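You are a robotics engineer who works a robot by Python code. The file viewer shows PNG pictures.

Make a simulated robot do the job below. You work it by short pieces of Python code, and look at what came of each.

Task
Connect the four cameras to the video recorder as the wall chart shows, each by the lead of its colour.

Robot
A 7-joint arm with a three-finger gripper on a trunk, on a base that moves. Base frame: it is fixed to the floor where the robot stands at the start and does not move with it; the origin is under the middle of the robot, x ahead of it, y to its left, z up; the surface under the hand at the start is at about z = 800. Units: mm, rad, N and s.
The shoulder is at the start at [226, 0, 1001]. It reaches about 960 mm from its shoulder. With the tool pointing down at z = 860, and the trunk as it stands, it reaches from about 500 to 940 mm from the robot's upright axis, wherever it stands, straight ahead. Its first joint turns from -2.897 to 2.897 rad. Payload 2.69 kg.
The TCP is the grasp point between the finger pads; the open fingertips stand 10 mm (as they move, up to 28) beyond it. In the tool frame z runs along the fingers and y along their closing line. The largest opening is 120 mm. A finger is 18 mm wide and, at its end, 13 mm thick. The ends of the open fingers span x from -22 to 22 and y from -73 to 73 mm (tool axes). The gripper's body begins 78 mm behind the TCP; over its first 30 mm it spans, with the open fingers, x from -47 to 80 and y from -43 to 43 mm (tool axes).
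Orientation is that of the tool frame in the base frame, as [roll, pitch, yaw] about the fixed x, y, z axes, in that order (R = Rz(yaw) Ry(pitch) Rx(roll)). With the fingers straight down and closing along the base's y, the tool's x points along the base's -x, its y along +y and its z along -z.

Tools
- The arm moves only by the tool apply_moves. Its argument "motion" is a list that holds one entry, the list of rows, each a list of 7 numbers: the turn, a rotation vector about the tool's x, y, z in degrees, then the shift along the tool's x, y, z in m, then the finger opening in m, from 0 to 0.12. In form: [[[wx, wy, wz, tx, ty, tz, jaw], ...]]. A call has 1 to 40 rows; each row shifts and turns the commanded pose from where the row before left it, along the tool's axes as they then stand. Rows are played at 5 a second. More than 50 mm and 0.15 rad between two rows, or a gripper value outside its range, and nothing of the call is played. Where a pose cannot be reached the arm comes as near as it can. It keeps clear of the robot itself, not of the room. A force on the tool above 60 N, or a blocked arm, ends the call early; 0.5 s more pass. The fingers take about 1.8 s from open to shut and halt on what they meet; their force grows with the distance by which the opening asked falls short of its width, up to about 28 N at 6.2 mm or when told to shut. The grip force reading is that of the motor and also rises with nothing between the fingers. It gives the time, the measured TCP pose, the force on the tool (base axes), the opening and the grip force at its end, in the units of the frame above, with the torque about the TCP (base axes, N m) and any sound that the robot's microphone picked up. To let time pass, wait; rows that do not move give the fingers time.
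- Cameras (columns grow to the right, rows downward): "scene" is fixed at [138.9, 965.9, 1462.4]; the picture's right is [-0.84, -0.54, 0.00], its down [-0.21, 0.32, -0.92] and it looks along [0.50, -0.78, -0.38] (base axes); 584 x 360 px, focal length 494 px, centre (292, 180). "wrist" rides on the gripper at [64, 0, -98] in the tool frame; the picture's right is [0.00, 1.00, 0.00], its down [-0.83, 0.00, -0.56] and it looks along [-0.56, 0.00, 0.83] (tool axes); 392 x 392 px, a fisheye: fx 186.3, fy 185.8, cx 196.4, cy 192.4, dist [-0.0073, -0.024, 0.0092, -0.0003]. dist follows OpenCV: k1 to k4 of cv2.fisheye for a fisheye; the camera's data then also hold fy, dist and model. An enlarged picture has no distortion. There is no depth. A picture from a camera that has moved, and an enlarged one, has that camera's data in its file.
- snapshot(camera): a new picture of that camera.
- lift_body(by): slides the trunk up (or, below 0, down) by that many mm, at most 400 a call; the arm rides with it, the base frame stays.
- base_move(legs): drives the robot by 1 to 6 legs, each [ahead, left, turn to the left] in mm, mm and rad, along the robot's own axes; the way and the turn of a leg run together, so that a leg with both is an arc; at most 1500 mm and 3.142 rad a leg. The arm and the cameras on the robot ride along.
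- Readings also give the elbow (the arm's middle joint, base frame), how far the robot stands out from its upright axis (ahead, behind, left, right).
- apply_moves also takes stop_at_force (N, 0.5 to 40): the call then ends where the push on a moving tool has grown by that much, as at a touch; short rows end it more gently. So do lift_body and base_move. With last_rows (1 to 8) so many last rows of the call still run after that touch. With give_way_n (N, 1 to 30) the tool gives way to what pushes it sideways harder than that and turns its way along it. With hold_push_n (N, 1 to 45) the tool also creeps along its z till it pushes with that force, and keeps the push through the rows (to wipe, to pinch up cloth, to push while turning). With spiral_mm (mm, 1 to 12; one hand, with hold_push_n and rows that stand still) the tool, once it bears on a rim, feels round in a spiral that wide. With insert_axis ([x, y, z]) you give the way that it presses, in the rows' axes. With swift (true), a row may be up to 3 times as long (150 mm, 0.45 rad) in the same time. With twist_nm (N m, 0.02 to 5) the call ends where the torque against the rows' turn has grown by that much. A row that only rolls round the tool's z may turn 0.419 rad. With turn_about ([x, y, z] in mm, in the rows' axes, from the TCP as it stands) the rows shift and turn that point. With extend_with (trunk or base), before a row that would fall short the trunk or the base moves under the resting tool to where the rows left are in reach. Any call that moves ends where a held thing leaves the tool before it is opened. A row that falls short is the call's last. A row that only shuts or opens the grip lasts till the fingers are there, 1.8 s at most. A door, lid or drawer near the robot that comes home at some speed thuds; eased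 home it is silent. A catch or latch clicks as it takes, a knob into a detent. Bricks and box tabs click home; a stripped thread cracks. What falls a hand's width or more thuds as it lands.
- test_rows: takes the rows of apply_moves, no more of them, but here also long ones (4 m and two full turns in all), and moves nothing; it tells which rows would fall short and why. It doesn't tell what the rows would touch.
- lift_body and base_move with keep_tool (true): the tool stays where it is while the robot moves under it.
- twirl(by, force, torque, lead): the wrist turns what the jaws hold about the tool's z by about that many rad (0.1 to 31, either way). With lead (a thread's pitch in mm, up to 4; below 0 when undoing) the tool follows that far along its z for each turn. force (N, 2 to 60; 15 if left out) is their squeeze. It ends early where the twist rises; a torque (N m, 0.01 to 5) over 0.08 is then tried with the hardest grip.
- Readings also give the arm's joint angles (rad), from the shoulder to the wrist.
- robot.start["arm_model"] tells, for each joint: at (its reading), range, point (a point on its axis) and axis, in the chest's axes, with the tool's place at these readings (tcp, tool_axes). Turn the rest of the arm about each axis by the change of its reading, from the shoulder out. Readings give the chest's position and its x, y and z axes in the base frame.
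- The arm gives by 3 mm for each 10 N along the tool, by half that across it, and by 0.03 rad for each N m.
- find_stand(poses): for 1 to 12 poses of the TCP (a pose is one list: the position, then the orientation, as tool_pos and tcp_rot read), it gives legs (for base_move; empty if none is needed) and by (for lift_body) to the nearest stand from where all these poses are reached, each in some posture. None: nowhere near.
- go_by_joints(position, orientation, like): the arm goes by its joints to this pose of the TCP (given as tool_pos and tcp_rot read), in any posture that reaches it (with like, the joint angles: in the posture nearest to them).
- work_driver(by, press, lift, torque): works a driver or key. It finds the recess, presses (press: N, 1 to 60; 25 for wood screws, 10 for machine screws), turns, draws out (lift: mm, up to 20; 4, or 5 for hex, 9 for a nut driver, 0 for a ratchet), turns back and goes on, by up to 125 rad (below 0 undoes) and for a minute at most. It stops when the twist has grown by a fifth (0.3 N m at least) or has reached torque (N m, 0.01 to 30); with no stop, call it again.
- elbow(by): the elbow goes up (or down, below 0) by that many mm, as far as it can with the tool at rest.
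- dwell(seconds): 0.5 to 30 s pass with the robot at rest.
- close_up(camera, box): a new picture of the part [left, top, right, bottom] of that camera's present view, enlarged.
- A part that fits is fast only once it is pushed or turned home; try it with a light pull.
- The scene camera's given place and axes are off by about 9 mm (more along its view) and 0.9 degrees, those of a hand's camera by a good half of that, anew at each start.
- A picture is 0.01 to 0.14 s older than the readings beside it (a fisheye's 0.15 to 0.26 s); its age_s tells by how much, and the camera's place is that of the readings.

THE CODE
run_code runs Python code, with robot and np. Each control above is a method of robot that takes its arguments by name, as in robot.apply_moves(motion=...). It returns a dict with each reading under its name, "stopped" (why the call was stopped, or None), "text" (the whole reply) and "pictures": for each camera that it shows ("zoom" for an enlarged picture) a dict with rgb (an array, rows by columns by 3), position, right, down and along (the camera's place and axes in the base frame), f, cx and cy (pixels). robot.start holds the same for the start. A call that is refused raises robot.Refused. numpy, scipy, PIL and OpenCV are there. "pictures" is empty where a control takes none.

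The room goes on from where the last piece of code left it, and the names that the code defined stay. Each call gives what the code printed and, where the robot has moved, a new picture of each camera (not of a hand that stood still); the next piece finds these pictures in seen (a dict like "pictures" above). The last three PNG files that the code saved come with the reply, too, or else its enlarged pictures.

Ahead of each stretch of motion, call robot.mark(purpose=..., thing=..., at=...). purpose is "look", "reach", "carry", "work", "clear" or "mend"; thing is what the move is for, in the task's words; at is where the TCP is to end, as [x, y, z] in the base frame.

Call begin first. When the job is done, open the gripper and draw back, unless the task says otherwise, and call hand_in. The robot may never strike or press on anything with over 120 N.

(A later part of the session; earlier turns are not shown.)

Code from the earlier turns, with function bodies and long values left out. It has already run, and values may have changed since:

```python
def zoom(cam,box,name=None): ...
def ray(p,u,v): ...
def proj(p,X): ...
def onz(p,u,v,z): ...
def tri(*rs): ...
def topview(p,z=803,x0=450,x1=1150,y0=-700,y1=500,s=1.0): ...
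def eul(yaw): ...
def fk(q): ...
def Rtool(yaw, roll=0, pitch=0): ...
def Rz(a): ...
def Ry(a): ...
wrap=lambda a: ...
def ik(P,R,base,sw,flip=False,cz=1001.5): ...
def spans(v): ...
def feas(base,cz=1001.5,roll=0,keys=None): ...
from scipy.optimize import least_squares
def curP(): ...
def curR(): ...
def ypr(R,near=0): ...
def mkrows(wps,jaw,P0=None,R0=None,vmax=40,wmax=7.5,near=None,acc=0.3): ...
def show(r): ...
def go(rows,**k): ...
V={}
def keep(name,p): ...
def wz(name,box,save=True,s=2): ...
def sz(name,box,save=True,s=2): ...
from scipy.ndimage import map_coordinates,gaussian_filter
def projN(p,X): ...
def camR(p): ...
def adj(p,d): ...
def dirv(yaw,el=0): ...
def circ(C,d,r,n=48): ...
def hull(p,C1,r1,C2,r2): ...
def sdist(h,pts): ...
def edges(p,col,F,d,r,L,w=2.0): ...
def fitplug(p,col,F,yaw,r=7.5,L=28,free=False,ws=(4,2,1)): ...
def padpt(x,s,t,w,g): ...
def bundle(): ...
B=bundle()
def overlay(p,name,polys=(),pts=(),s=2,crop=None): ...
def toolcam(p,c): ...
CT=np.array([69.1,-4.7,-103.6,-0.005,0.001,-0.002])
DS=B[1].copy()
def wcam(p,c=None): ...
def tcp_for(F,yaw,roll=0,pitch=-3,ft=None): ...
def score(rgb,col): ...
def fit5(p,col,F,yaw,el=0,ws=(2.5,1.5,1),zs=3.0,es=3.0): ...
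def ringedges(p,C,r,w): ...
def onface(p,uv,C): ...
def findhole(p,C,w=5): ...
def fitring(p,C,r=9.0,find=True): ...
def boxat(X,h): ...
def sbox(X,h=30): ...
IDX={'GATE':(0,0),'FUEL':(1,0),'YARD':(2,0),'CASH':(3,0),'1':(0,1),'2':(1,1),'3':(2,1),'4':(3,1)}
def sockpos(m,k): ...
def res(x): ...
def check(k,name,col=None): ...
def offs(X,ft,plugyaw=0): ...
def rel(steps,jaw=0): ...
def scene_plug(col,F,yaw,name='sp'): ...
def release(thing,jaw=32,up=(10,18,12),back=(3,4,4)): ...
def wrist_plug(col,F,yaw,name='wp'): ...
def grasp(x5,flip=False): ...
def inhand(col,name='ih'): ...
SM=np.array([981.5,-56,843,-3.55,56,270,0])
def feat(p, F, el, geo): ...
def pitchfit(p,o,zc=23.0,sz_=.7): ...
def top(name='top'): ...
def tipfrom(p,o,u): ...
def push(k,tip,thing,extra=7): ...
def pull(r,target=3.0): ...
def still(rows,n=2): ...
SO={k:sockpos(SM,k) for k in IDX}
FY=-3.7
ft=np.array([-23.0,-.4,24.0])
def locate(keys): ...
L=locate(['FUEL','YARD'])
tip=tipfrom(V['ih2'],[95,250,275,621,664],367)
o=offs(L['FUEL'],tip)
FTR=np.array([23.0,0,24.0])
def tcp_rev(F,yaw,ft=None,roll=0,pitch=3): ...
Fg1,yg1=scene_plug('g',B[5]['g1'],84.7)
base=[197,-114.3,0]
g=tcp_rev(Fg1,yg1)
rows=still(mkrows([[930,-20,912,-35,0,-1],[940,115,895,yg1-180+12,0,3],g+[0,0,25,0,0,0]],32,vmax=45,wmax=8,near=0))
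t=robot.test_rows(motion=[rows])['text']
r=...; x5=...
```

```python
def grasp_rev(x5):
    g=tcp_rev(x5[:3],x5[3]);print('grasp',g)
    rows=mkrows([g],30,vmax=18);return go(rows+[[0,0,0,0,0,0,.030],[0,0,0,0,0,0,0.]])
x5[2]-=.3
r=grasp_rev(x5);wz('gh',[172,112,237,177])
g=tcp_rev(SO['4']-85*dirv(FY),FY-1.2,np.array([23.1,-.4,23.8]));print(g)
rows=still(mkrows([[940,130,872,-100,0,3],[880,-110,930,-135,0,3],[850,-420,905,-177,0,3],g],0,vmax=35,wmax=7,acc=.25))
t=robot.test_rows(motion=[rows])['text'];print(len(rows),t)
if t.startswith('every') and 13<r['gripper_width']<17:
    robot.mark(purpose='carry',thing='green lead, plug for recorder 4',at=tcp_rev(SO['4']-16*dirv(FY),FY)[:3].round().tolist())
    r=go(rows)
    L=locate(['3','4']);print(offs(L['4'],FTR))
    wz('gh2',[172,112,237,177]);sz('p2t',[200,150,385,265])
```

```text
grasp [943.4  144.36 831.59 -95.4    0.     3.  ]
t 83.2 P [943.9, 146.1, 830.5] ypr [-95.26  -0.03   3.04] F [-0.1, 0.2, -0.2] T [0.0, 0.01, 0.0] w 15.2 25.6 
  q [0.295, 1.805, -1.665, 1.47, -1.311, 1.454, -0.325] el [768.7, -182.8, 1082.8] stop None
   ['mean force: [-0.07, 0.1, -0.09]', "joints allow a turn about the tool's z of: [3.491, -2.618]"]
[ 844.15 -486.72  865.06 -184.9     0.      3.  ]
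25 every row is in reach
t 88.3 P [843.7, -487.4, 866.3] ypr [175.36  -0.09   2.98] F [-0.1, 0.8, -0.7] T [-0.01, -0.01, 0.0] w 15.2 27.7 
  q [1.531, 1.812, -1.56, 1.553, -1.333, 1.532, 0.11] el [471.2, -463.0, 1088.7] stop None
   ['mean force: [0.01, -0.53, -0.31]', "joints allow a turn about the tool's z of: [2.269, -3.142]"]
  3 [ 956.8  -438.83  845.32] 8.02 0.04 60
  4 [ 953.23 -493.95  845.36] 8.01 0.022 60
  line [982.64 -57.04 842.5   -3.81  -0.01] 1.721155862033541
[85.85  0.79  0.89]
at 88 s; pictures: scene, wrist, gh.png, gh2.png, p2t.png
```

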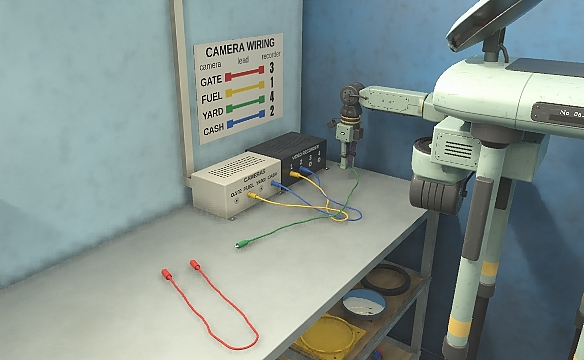

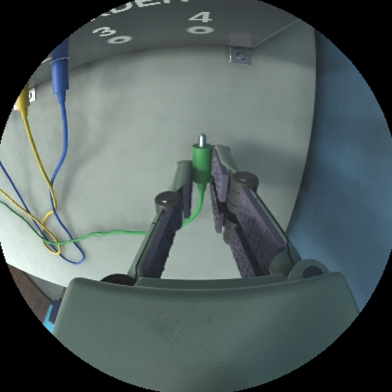

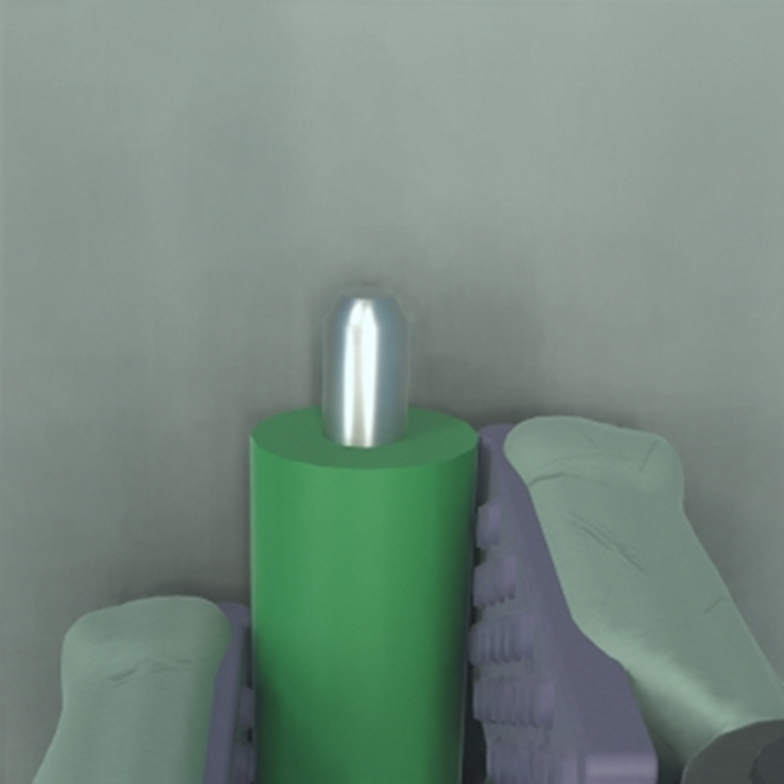

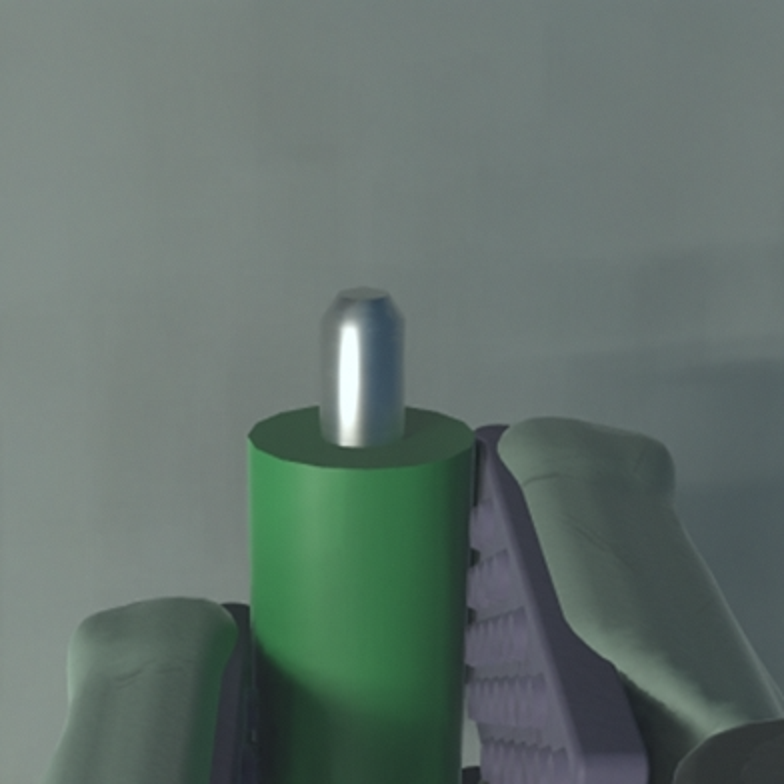

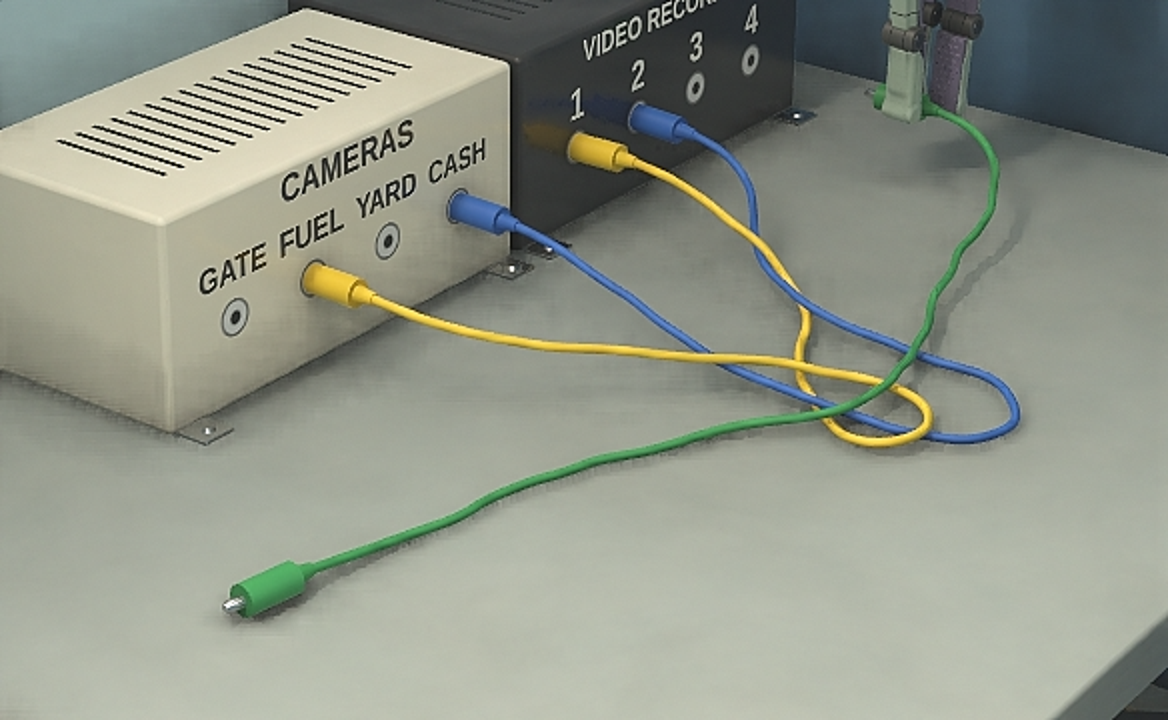

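```python
pt=toolcam(V['gh2'],CT);ftg=onz(pt,361.5/2,436/2,23.8);tip=onz(pt,363/2,325/2,24.15);print(ftg,tip)
o=offs(L['4'],tip);o[2]-=.5;print(o)
d=o-[9,0,0];fr=np.array([.1,.2,.25,.22,.15,.08])
r=go(still(rel([d*f for f in fr])))
def scene_check(k,col,ftg):
    p=adj(sz('sc',sbox(SO[k]-15*dirv(FY),20),save=False),DS)
    C,r_,e,n=fitring(p,SO[k],8.0);print('scene ring',C,r_,e,n)
    overlay(p,'sc',[projN(p,circ(C,dirv(FY),r_)),projN(p,np.array([C,C-60*dirv(FY)]))],[projN(p,C-s*dirv(FY))[0] for s in (0,6.5,16)]);return p,C
ps,Cs=scene_check('4','g',ftg);wz('gw',[140,50,260,170])
```

```text
[23.23 -0.27 23.8 ] [30.33 -0.31 24.15]
[78.52  0.6   0.16]
t 90.1 P [913.5, -491.4, 866.9] ypr [175.36  -0.03   2.98] F [0.7, 0.3, 0.9] T [0.02, 0.0, -0.01] w 15.2 27.9 
  q [1.319, 1.796, -1.599, 1.286, -1.349, 1.555, 0.051] el [543.7, -443.7, 1082.2] stop None
   ['mean force: [0.16, 0.14, -0.08]', "joints allow a turn about the tool's z of: [3.142, -2.967]"]
scene ring [ 953.59 -488.41  846.33] 8.021284616735944 0.06547801391859354 60
at 90 s; pictures: scene, wrist, sc.png, gw.png
```

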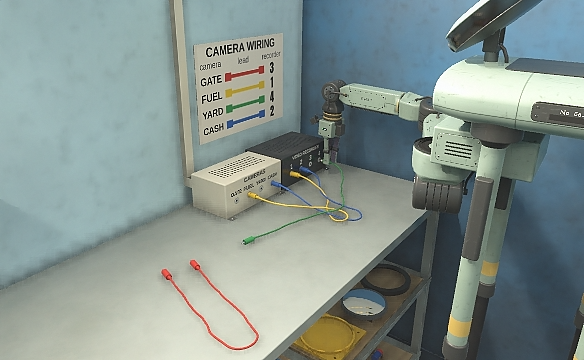

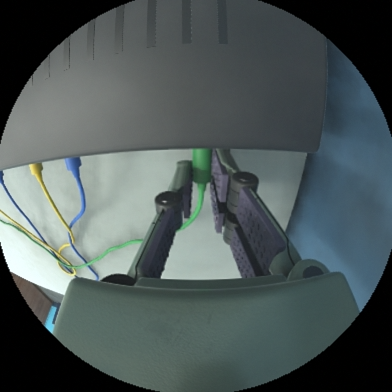

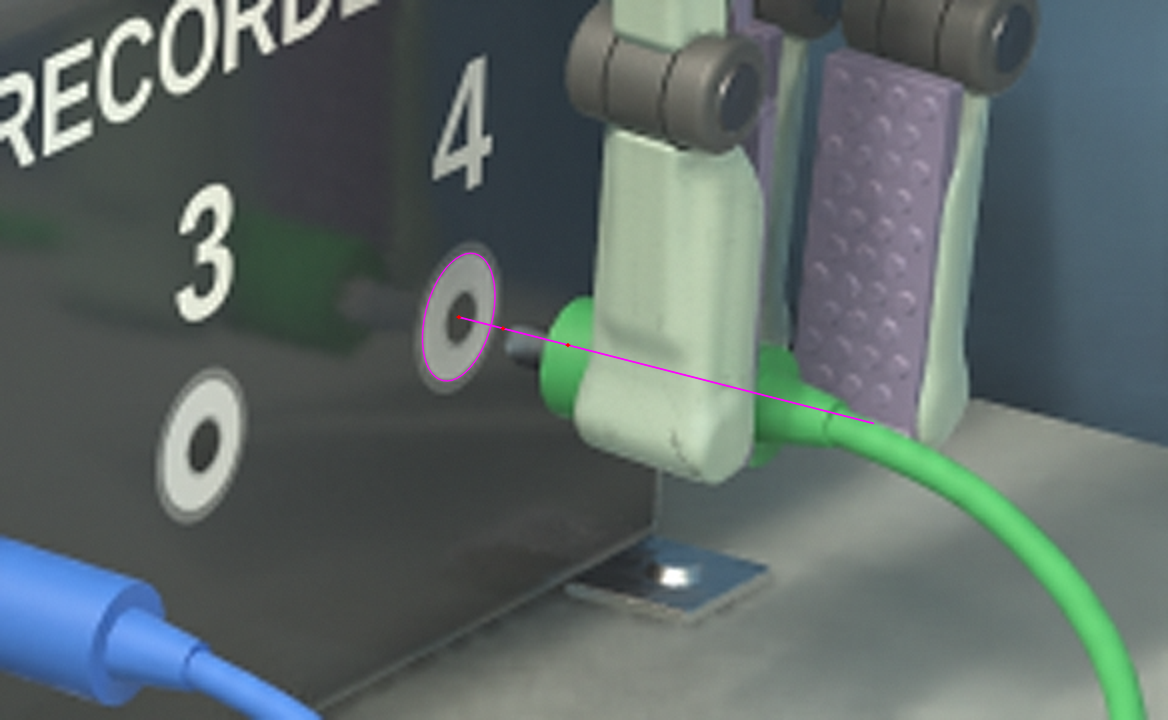

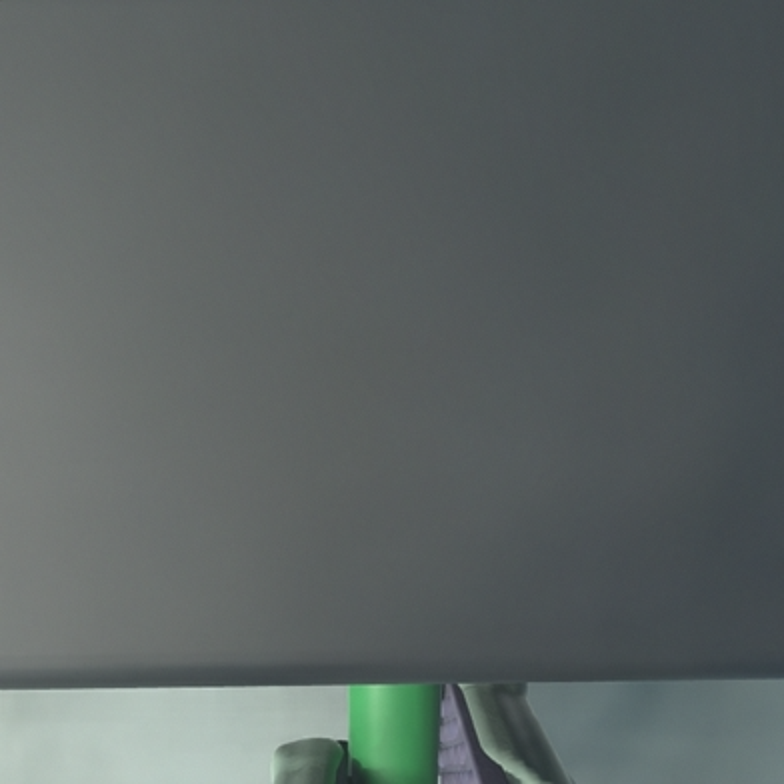

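```python
def push2(o,thing,extra=7):
    robot.mark(purpose='work',thing=thing,at=(curP()+(o[0]+7)*dirv(FY)).round().tolist())
    a=o[0]-5;m=int(np.ceil((12+extra)/3.2))
    return go(rel([[a,o[1],o[2]]]+[[(12+extra)/m,0,0]]*m),stop_at_force=20)
r=push2([9.2,-.2,1.4],'green lead, plug into recorder 4')
if 'snap' in r['text']:r=pull(r,3.5)
sz('sc',sbox(SO['4']-15*dirv(FY),20));top()
```

```text
t 91.9 P [929.9, -492.0, 867.7] ypr [175.12   0.15   1.95] F [-18.4, 5.1, 2.0] T [0.1, 0.3, 0.14] w 15.2 27.7 
  q [1.248, 1.792, -1.613, 1.187, -1.351, 1.581, 0.028] el [567.3, -437.6, 1078.5] stop None
   ["joints allow a turn about the tool's z of: [2.967, -2.967]", 'heard: snap']
t 93.0 P [930.1, -491.5, 868.8] ypr [175.01   0.15   3.38] F [4.6, -0.5, 1.1] T [-0.01, -0.12, 0.02] w 15.2 28.2 
  q [1.272, 1.794, -1.606, 1.225, -1.354, 1.555, 0.044] el [558.3, -438.5, 1079.8] stop None
   ['mean force: [5.32, -0.14, 0.96]', "joints allow a turn about the tool's z of: [2.967, -2.967]"]
at 93 s; pictures: scene, wrist, sc.png, top.png
```

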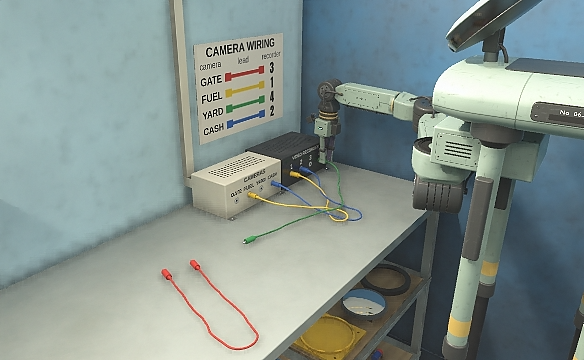

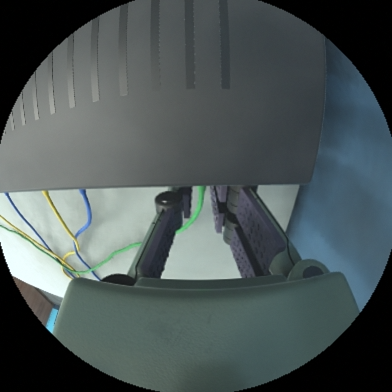

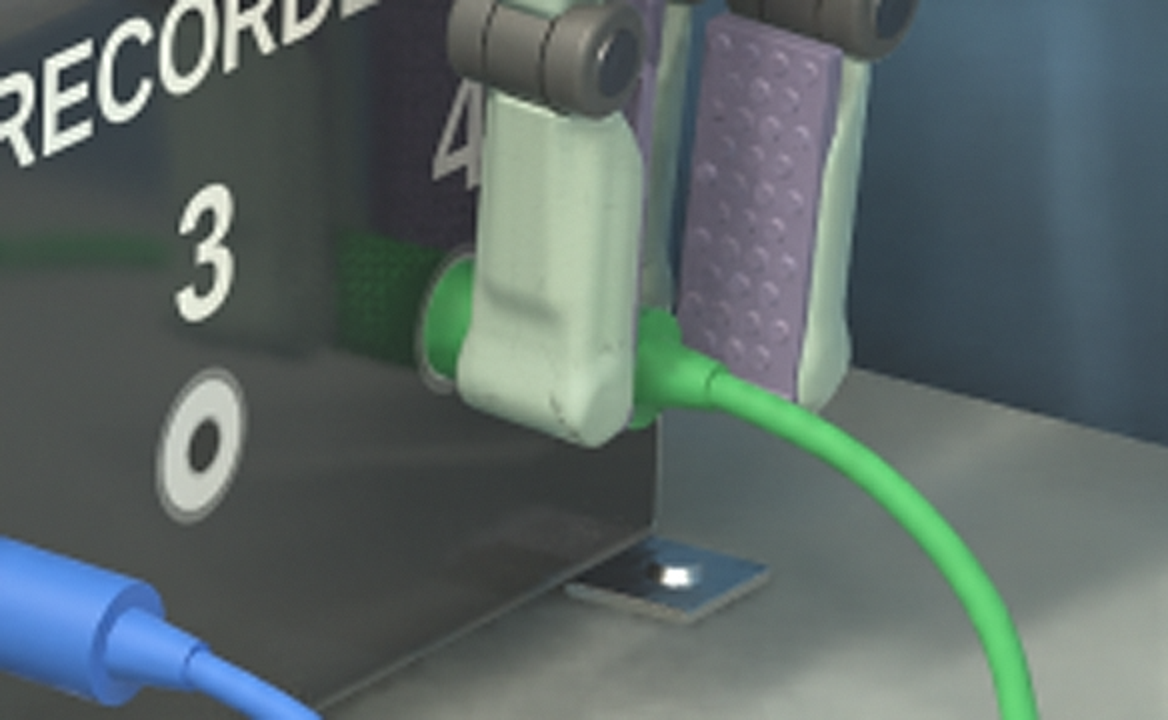

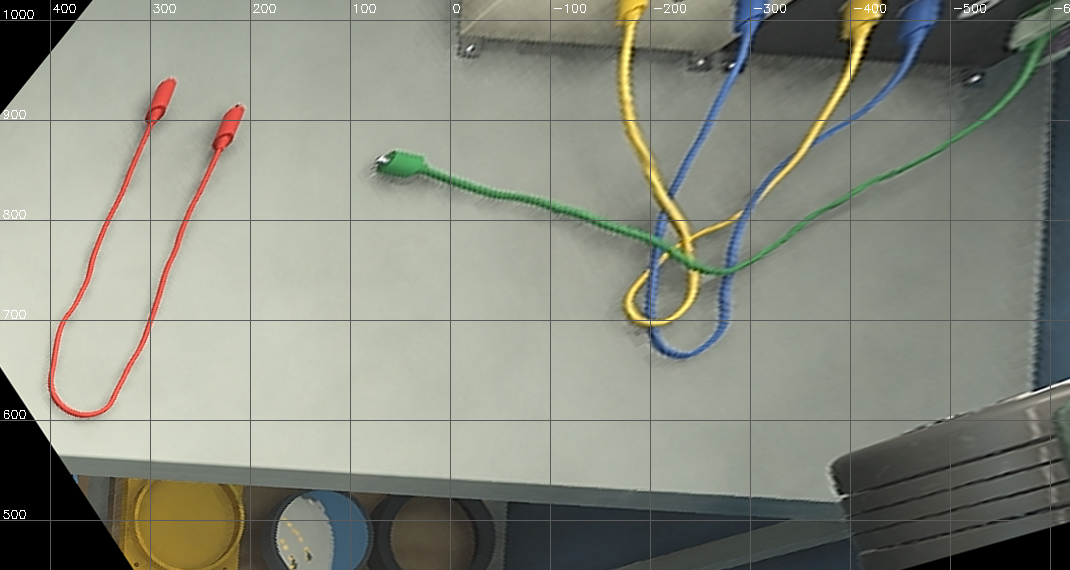

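```python
Fg2,yg2=scene_plug('g',[855,72],83)
release('green lead, plug in recorder 4')
g=tcp_rev(Fg2,yg2)
rows=still(mkrows([[895,-380,918,-168,0,3],[856,0,895,yg2-180-8,0,3],g+[0,0,25,0,0,0]],32,vmax=45,wmax=8))
t=robot.test_rows(motion=[rows])['text'];print(len(rows),t)
if t.startswith('every'):
    robot.mark(purpose='reach',thing='green lead, plug for YARD',at=g[:3].round().tolist())
    r=go(rows)
    Fw,yww,x5=wrist_plug('g',Fg2,yg2)
    sz('d2s',sbox(SO['3']-20*dirv(FY),25),s=1)
```

```text
scene plug [854.25  69.99  77.92] 0.27
t 95.4 P [916.5, -490.6, 908.0] ypr [175.01   0.09   2.75] F [-0.2, -0.5, -0.5] T [0.01, -0.02, -0.03] w 31.7 0.0 
  q [1.292, 1.848, -1.569, 1.225, -1.312, 1.618, 0.033] el [550.4, -437.3, 1103.0] stop None
   ["joints allow a turn about the tool's z of: [2.967, -2.967]"]
17 every row is in reach
t 98.9 P [850.2, 44.2, 853.6] ypr [-102.08    0.15    2.75] F [0.7, -0.3, -0.3] T [0.04, -0.01, -0.01] w 31.7 0.2 
  q [0.672, 1.841, -1.517, 1.96, -1.3, 1.47, -0.072] el [712.4, -302.2, 1100.5] stop None
   ['mean force: [0.06, 0.44, -0.36]', "joints allow a turn about the tool's z of: [3.142, -2.967]"]
wrist plug [853.99  67.77  77.75] 0.44 free [853.97  67.5  806.32  77.74   0.13] 0.18 tool [21.28 -1.32 48.35]
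at 99 s; pictures: scene, wrist, sp.png, wp.png, d2s.png
```

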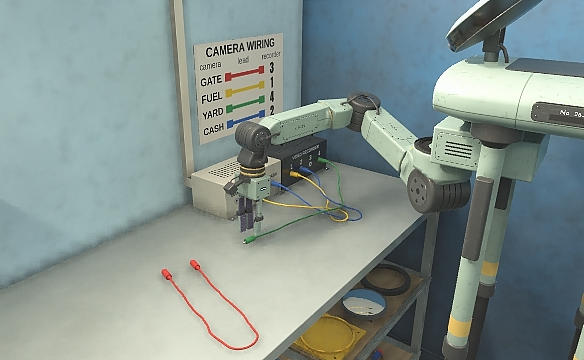

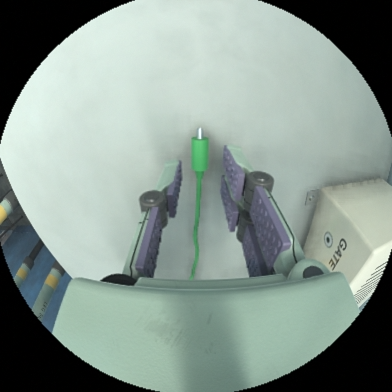

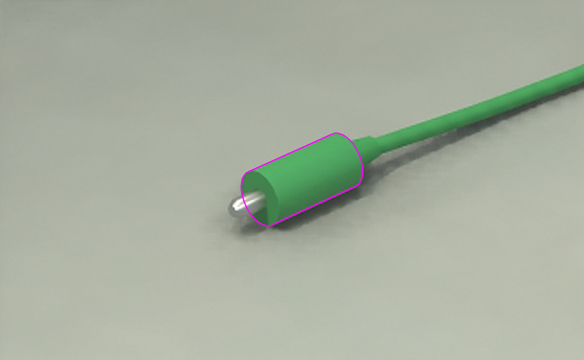

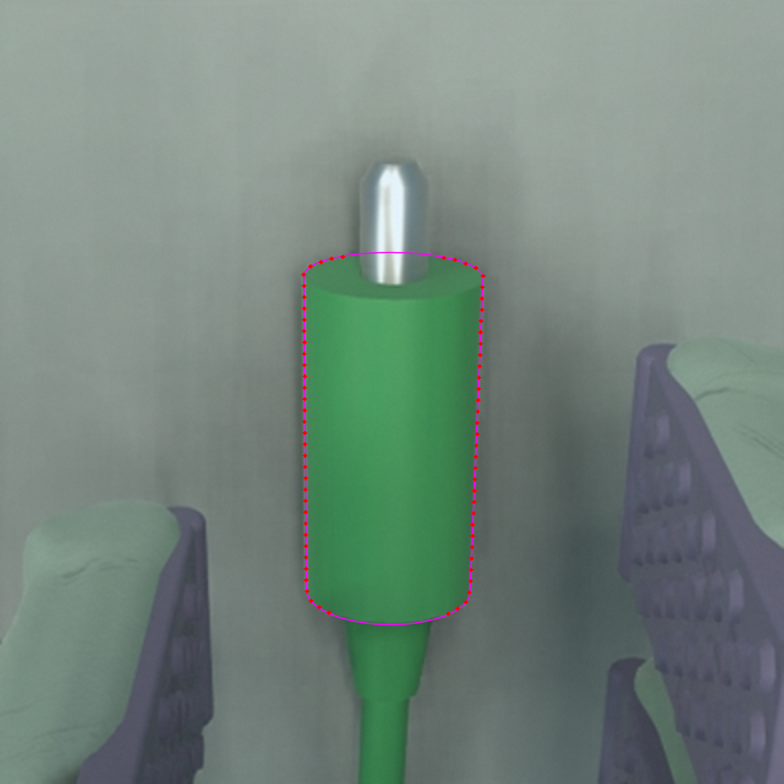

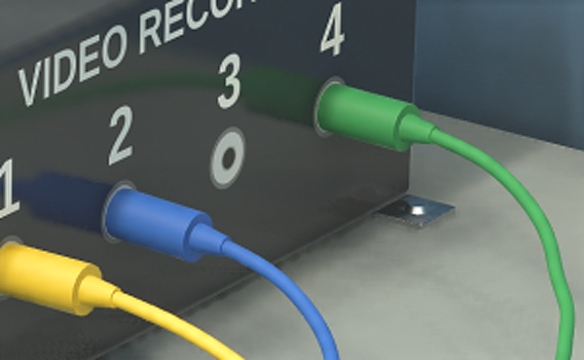

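```python
x5[2]-=.2
r=grasp_rev(x5);wz('gh',[172,112,237,177],s=1)
g=tcp_rev(SO['YARD']-78*dirv(FY)+[0,0,18],FY-1.0,np.array([23.1,-.3,23.8]));print(g)
rows=still(mkrows([[848,35,866,-108,0,3],[855,-115,897,-168,0,3],g],0,vmax=35,wmax=7,acc=.25))
t=robot.test_rows(motion=[rows])['text'];print(len(rows),t)
if t.startswith('every') and 13<r['gripper_width']<17:
    robot.mark(purpose='carry',thing='green lead, plug for YARD',at=tcp_rev(SO['YARD']-16*dirv(FY),FY)[:3].round().tolist())
    r=go(rows)
    L=locate(['GATE','YARD']);print(offs(L['YARD'],FTR))
    wz('gh2',[172,112,237,177]);sz('p2t',[200,150,385,265])
```

```text
grasp [ 848.82   43.83  828.89 -102.26    0.      3.  ]
t 101.0 P [846.9, 44.7, 828.8] ypr [-102.15    0.21    3.44] F [-0.2, 0.5, 0.8] T [-0.02, -0.01, -0.04] w 14.1 27.8 
  q [0.679, 1.81, -1.559, 1.986, -1.346, 1.428, -0.059] el [715.1, -305.1, 1086.4] stop None
   ['mean force: [-0.16, -0.04, 0.35]', "joints allow a turn about the tool's z of: [3.142, -2.967]"]
[ 872.18 -161.84  883.06 -184.7     0.      3.  ]
18 every row is in reach
t 104.7 P [873.8, -161.6, 883.3] ypr [174.89   0.15   2.69] F [1.0, -0.6, 0.4] T [0.01, -0.01, 0.01] w 14.1 27.8 
  q [1.127, 1.859, -1.447, 1.962, -1.299, 1.546, 0.944] el [600.4, -409.1, 1105.4] stop None
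   ['mean force: [-0.08, -0.27, -0.12]', "joints allow a turn about the tool's z of: [2.094, -3.84]"]
  GATE [981.13 -62.55 847.87] 7.73 0.107 60
  YARD [ 974.18 -169.98  843.04] 8.12 0.128 60
  line [982.9  -58.32 844.58  -4.56  -0.02] 1.3562090521258379
[ 76.44  -1.23 -16.64]
at 105 s; pictures: scene, wrist, gh.png, gh2.png, p2t.png
```

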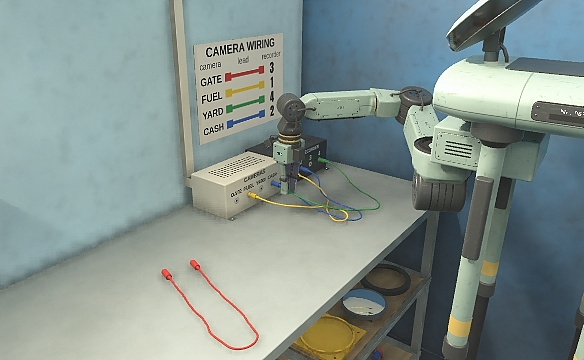

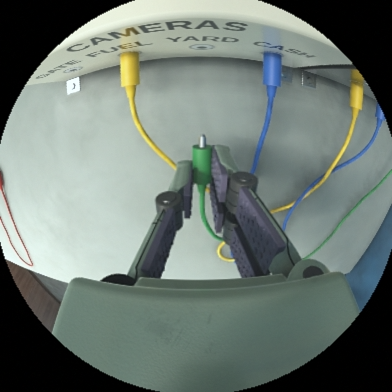

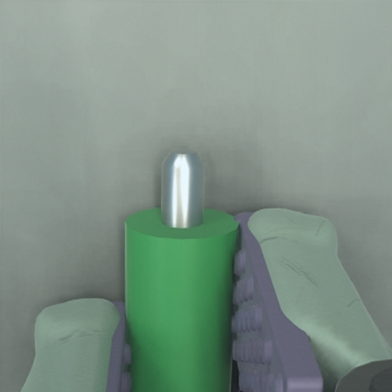

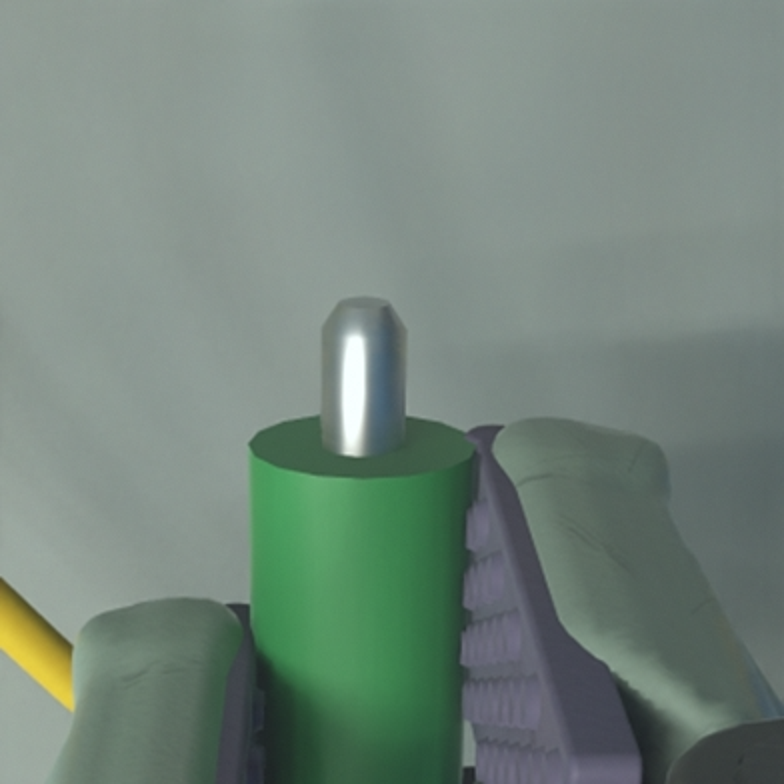

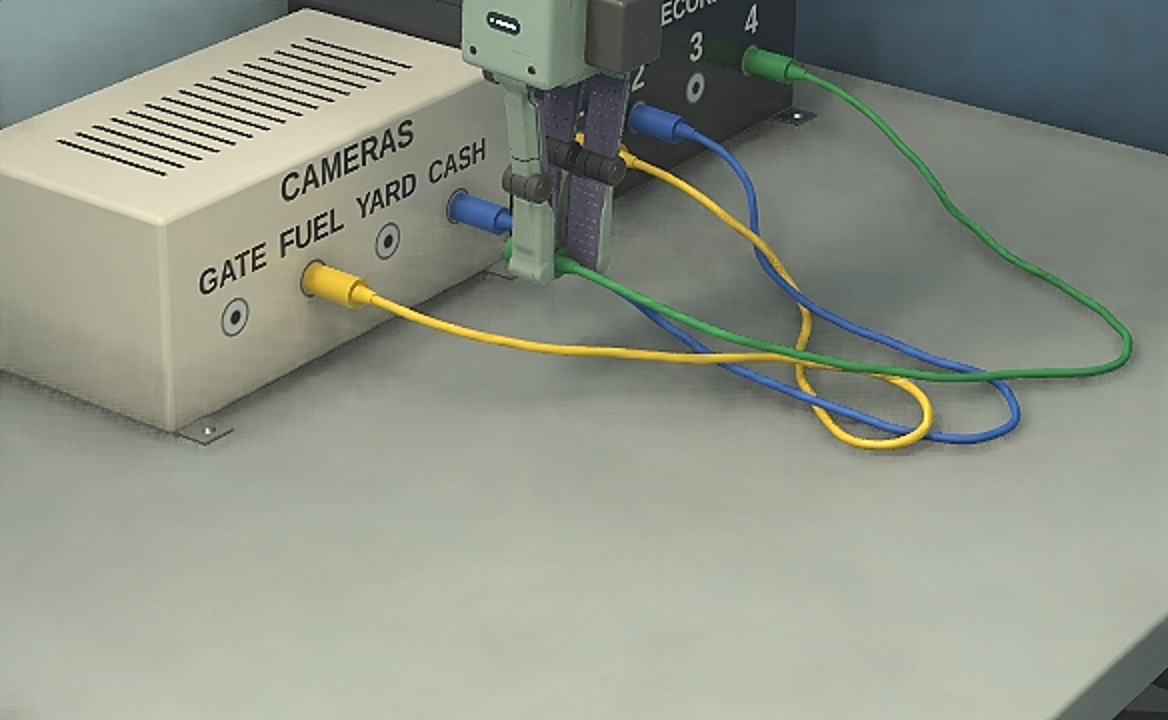

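```python
pt=toolcam(V['gh2'],CT);ftg=onz(pt,361.5/2,446/2,23.8);tip=onz(pt,364/2,334/2,24.15);print(ftg,tip)
o=offs(L['YARD'],tip);print(o)
d=o-[9,0,0];fz=np.array([.08,.22,.3,.25,.12,.03])
r=go(still(rel([[d[0]*f,d[1]*h,d[2]*h] for f,h in zip(fr,fz)])))
ps,Cs=scene_check('YARD','g',ftg)
```

```text
[22.55 -0.26 23.8 ] [29.76 -0.24 24.15]
[ 69.68  -1.3  -16.81]
t 106.4 P [932.9, -165.8, 867.7] ypr [175.     0.26   2.69] F [0.3, 0.5, 0.1] T [0.0, -0.03, 0.01] w 14.1 28.2 
  q [1.002, 1.827, -1.527, 1.756, -1.349, 1.538, 0.848] el [637.8, -389.9, 1095.8] stop None
   ['mean force: [-0.24, -0.12, 0.0]', "joints allow a turn about the tool's z of: [2.269, -3.84]"]
scene ring [ 974.5  -165.03  845.67] 8.014060671140166 0.05283312130678919 60
at 106 s; pictures: scene, wrist, sc.png
```

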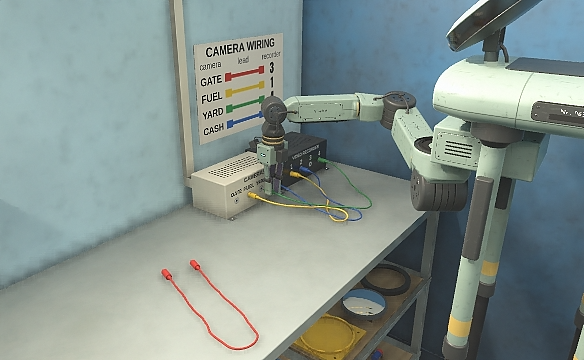

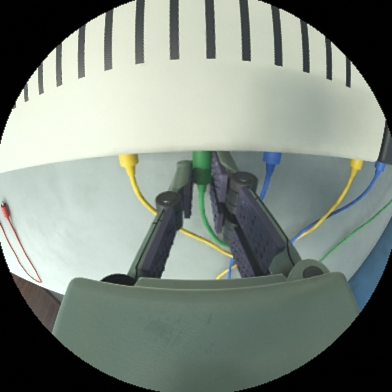

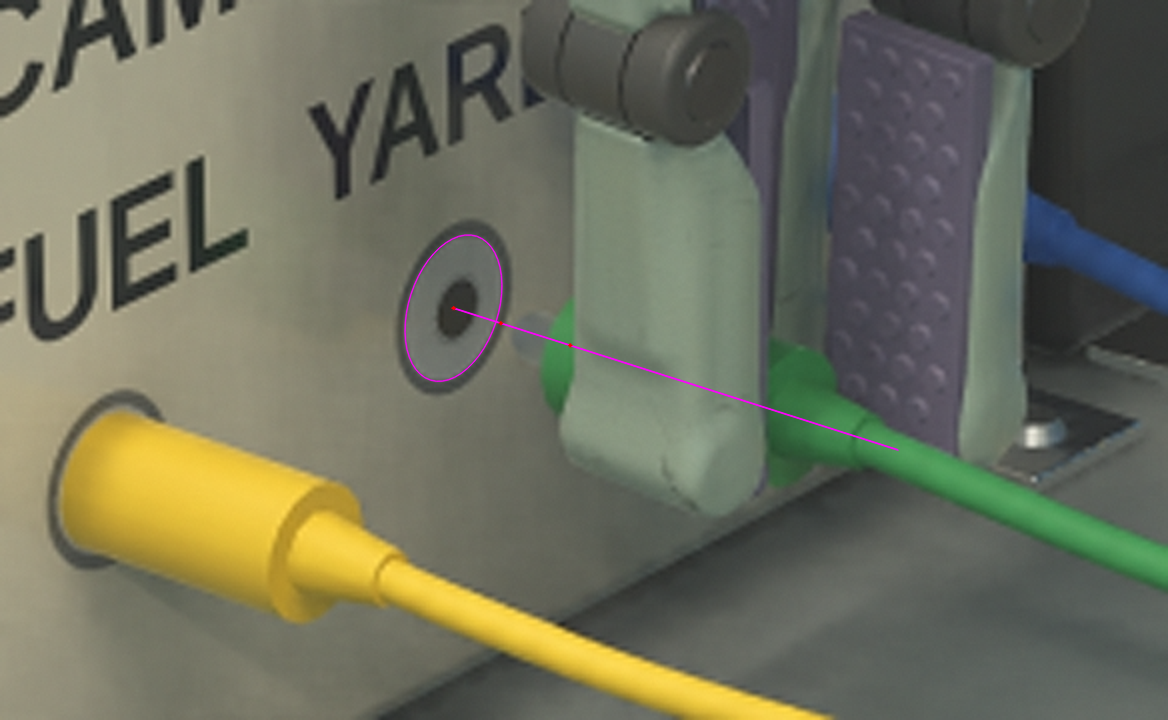

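```python
def plug_lateral(k,col,s=(21,26)):
    """side position of a seated plug's body, seen from above"""
    p=wcam(wz('tmp3',boxat(SO[k]-25*dirv(FY),24),save=False));sc=gaussian_filter(score(p['rgb'],col),.8);l=dirv(FY+90);t=np.arange(-14,14,.05);out=[]
    for a in np.linspace(*s,6):
        q=projN(p,SO[k]-a*dirv(FY)+t[:,None]*l);v=map_coordinates(sc,[q[:,1]-.5,q[:,0]-.5],order=1,mode='nearest');g=np.gradient(gaussian_filter(v,3))
        out.append([(t[g.argmax()]+t[g.argmin()])/2,t[g.argmin()]-t[g.argmax()]])
    out=np.array(out);print(k,out.T);return SO[k]+np.median(out[:,0])*l,p['position']
A,cp=plug_lateral('FUEL','y');Bp,cp=plug_lateral('CASH','b')
sc_=112/np.linalg.norm(A-Bp);M=(A+Bp)/2;print(sc_,offs(M,tip),offs(cp+(M-cp)*sc_,tip))
wz('gw',[110,110,290,230])
```

```text
FUEL [[  6.43   1.58   1.6    1.6    1.58   1.63]
 [-12.95  16.35  16.3   16.3   16.35  16.35]]
CASH [[ 2.18 -0.07 -0.15 -0.07 -0.1  -0.07]
 [ 5.25 16.55 16.5  16.55 16.5  16.55]]
0.985265009896635 [10.61  1.24 -2.47] [10.95  1.28 -0.53]
at 106 s; pictures: gw.png
```

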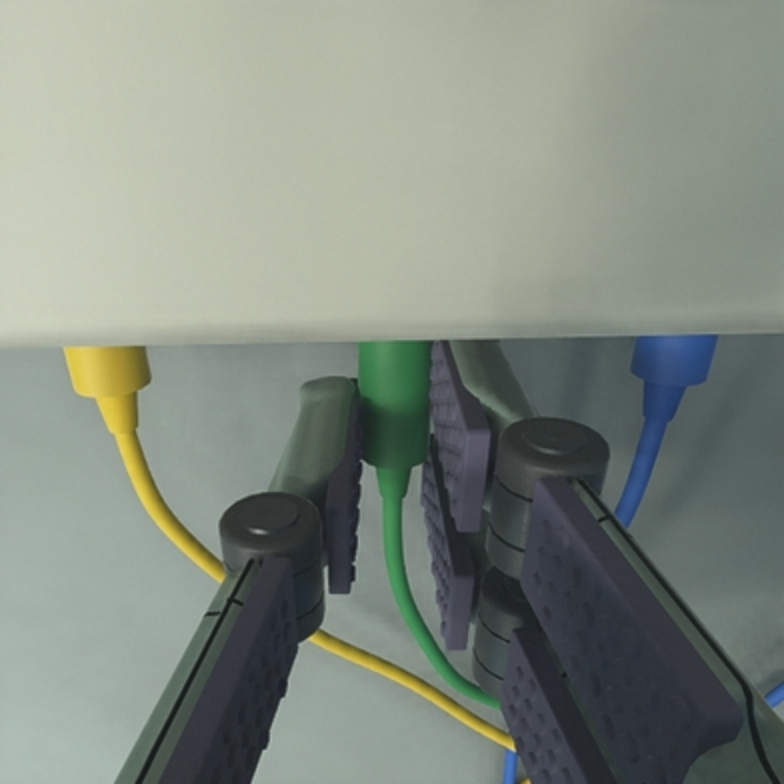

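```python
r=push2([10.3,1.1,.7],'green lead, plug into YARD')
if 'snap' in r['text']:r=pull(r,3.0)
sz('sc',sbox(SO['YARD']-15*dirv(FY),20));top()
```

```text
t 108.7 P [952.5, -166.6, 868.5] ypr [174.89   0.43   1.89] F [-4.9, -0.4, -1.2] T [0.0, 0.11, -0.02] w 14.1 28.0 
  q [0.953, 1.826, -1.541, 1.672, -1.344, 1.557, 0.813] el [654.2, -378.7, 1091.8] stop stopped in row 7: the force on the tool changed by as much as was asked; the commanded pose now lies on the row's line, as far along as the tool got
   ["joints allow a turn about the tool's z of: [2.269, -3.84]", 'heard: snap', "stopped in row 7: the force on the tool changed by as much as was asked; the commanded pose now lies on the row's line, as far along as the tool got"]
t 109.7 P [952.0, -166.6, 868.0] ypr [174.89   0.21   3.04] F [2.7, 1.2, -0.5] T [-0.01, 0.03, -0.04] w 14.1 27.9 
  q [0.967, 1.826, -1.538, 1.695, -1.356, 1.538, 0.824] el [650.5, -382.7, 1093.7] stop None
   ['mean force: [2.22, 1.37, -0.37]', "joints allow a turn about the tool's z of: [2.269, -3.84]"]
at 110 s; pictures: scene, wrist, sc.png, top.png
```

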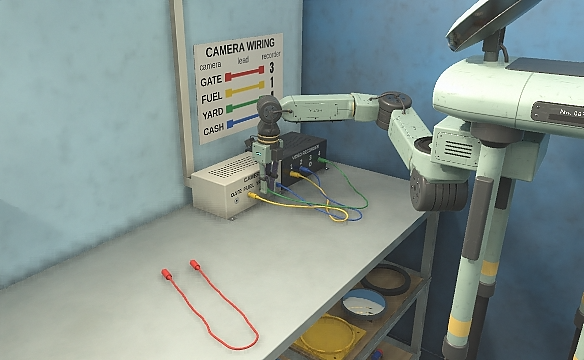

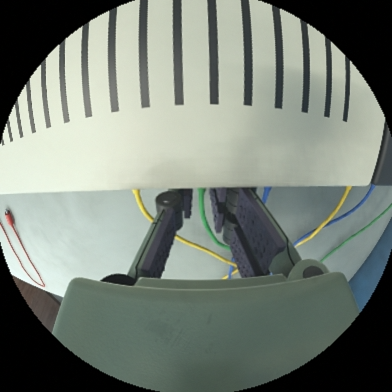

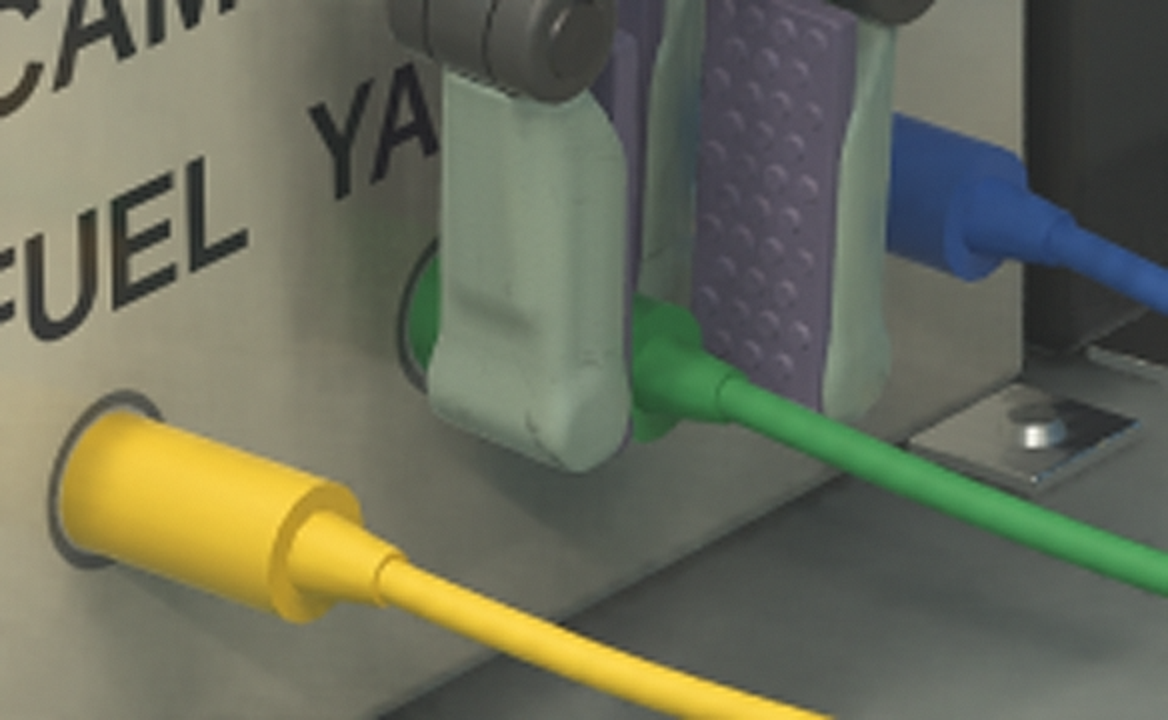

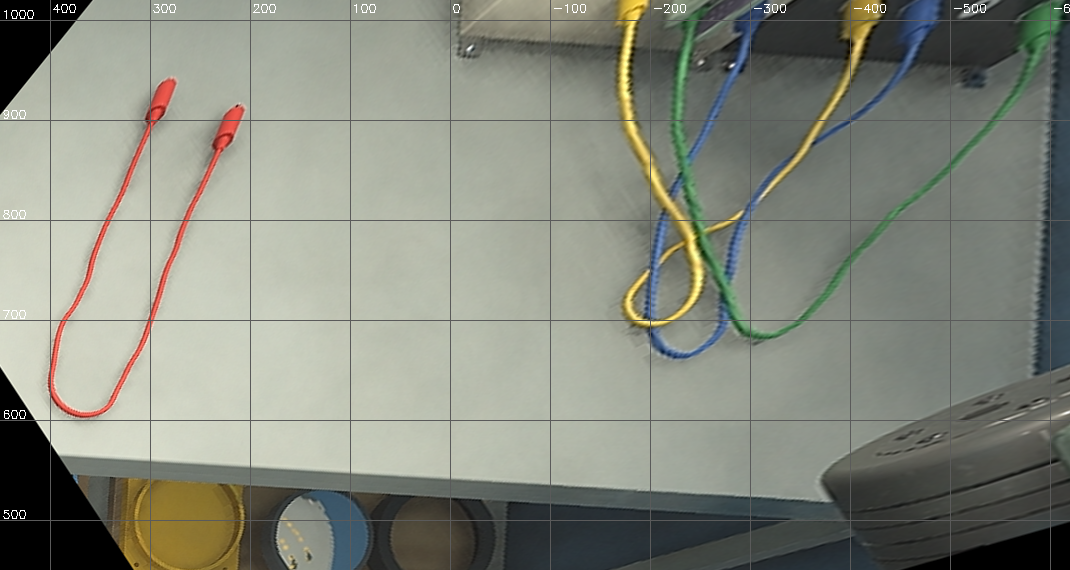

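```python
Fr1,yr1=scene_plug('r',B[5]['r1'],-22)
release('green lead, plug in YARD')
g=tcp_rev(Fr1+[-1,-2,0],yr1)
rows=still(mkrows([[915,-60,915,-189,0,3],[880,195,892,yr1-180+1,0,3],g+[0,0,25,0,0,0]],32,vmax=45,wmax=8))
t=robot.test_rows(motion=[rows])['text'];print(len(rows),t)
if t.startswith('every'):
    robot.mark(purpose='reach',thing='red lead, plug for recorder 3',at=g[:3].round().tolist())
    r=go(rows)
    Fw,yww,x5=wrist_plug('r',Fr1,yr1)
```

```text
scene plug [900.13 222.11 -21.88] 0.37
t 111.4 P [937.9, -167.4, 908.0] ypr [174.94   0.26   3.27] F [0.5, 0.0, 0.4] T [-0.04, 0.0, 0.0] w 32.0 0.1 
  q [0.993, 1.878, -1.473, 1.709, -1.295, 1.587, 0.827] el [638.8, -381.3, 1112.6] stop None
   ["joints allow a turn about the tool's z of: [2.269, -3.84]"]
14 every row is in reach
t 114.2 P [875.8, 230.2, 857.2] ypr [158.45   0.26   2.46] F [-0.3, -0.3, 0.2] T [0.01, 0.0, 0.0] w 32.0 0.0 
  q [0.098, 1.866, -1.655, 1.503, -1.312, 1.524, 1.768] el [768.0, -113.4, 1102.9] stop None
   ['mean force: [0.64, -0.05, -0.65]', "joints allow a turn about the tool's z of: [1.222, -4.712]"]
wrist plug [899.85 220.5  -22.03] 0.29 free [899.7  220.55 806.68 -21.99  -0.02] 0.21 tool [23.58 -0.04 51.58]
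at 114 s; pictures: scene, wrist, sp.png, wp.png
```

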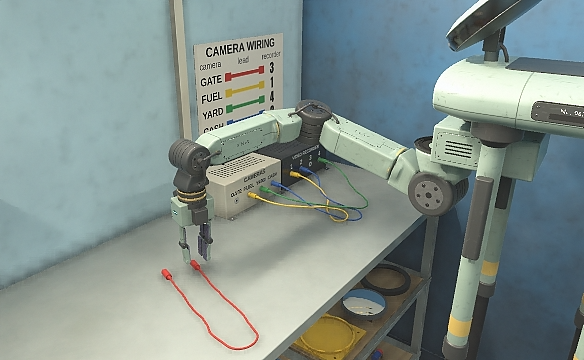

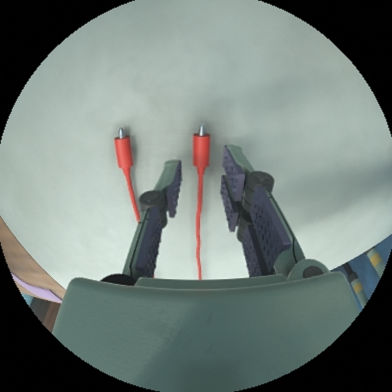

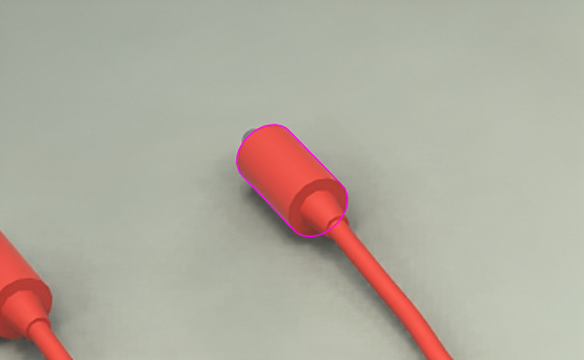

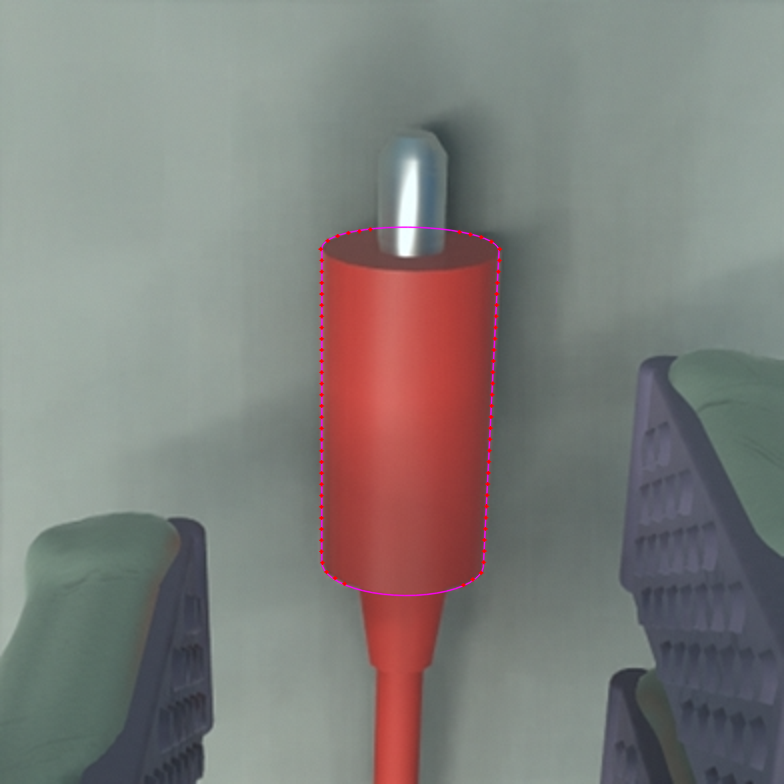

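```python
r=grasp_rev(x5);wz('gh',[172,112,237,177],s=1)
g=tcp_rev(SO['3']-80*dirv(FY)+[0,0,15],FY-.8,np.array([23.1,-.3,23.8]));print(g)
rows=still(mkrows([[874,215,868,-201,0,3],[850,-110,920,-192,0,3],[848,-375,908,-186,0,3],g],0,vmax=35,wmax=7,acc=.25))
t=robot.test_rows(motion=[rows])['text'];print(len(rows),t)
if t.startswith('every') and 13<r['gripper_width']<17:
    robot.mark(purpose='carry',thing='red lead, plug for recorder 3',at=tcp_rev(SO['3']-16*dirv(FY),FY)[:3].round().tolist())
    r=go(rows)
    L=locate(['3']);print(offs(L['3'],FTR))
    wz('gh2',[172,112,237,177]);top()
```

```text
grasp [ 877.24  229.62  829.45 -201.99    0.      3.  ]
t 116.0 P [877.9, 230.4, 828.8] ypr [157.85  -0.49   2.92] F [-0.3, 0.4, 0.4] T [0.01, -0.03, -0.01] w 14.8 24.9 
  q [0.105, 1.834, -1.688, 1.534, -1.354, 1.471, 1.794] el [770.8, -114.1, 1090.8] stop None
   ['mean force: [-0.12, 0.01, 0.39]', "joints allow a turn about the tool's z of: [1.222, -4.712]"]
[ 852.75 -431.23  880.06 -184.5     0.      3.  ]
26 every row is in reach
t 121.3 P [853.2, -429.9, 884.5] ypr [175.52   0.15   3.09] F [-0.3, -0.1, -0.7] T [-0.04, 0.0, -0.06] w 14.8 28.1 
  q [1.485, 1.693, -1.384, 1.662, -1.447, 1.693, 0.276] el [488.6, -466.7, 1052.8] stop None
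   ['mean force: [0.27, -0.44, -0.66]', "joints allow a turn about the tool's z of: [2.793, -3.142]"]
  3 [ 956.89 -437.29  846.29] 7.97 0.048 60
  line [981.72 -56.13 845.1   -3.69  -0.  ] 0.3255955003287738
[ 79.95  -0.33 -16.39]
at 121 s; pictures: scene, wrist, gh.png, gh2.png, top.png
```

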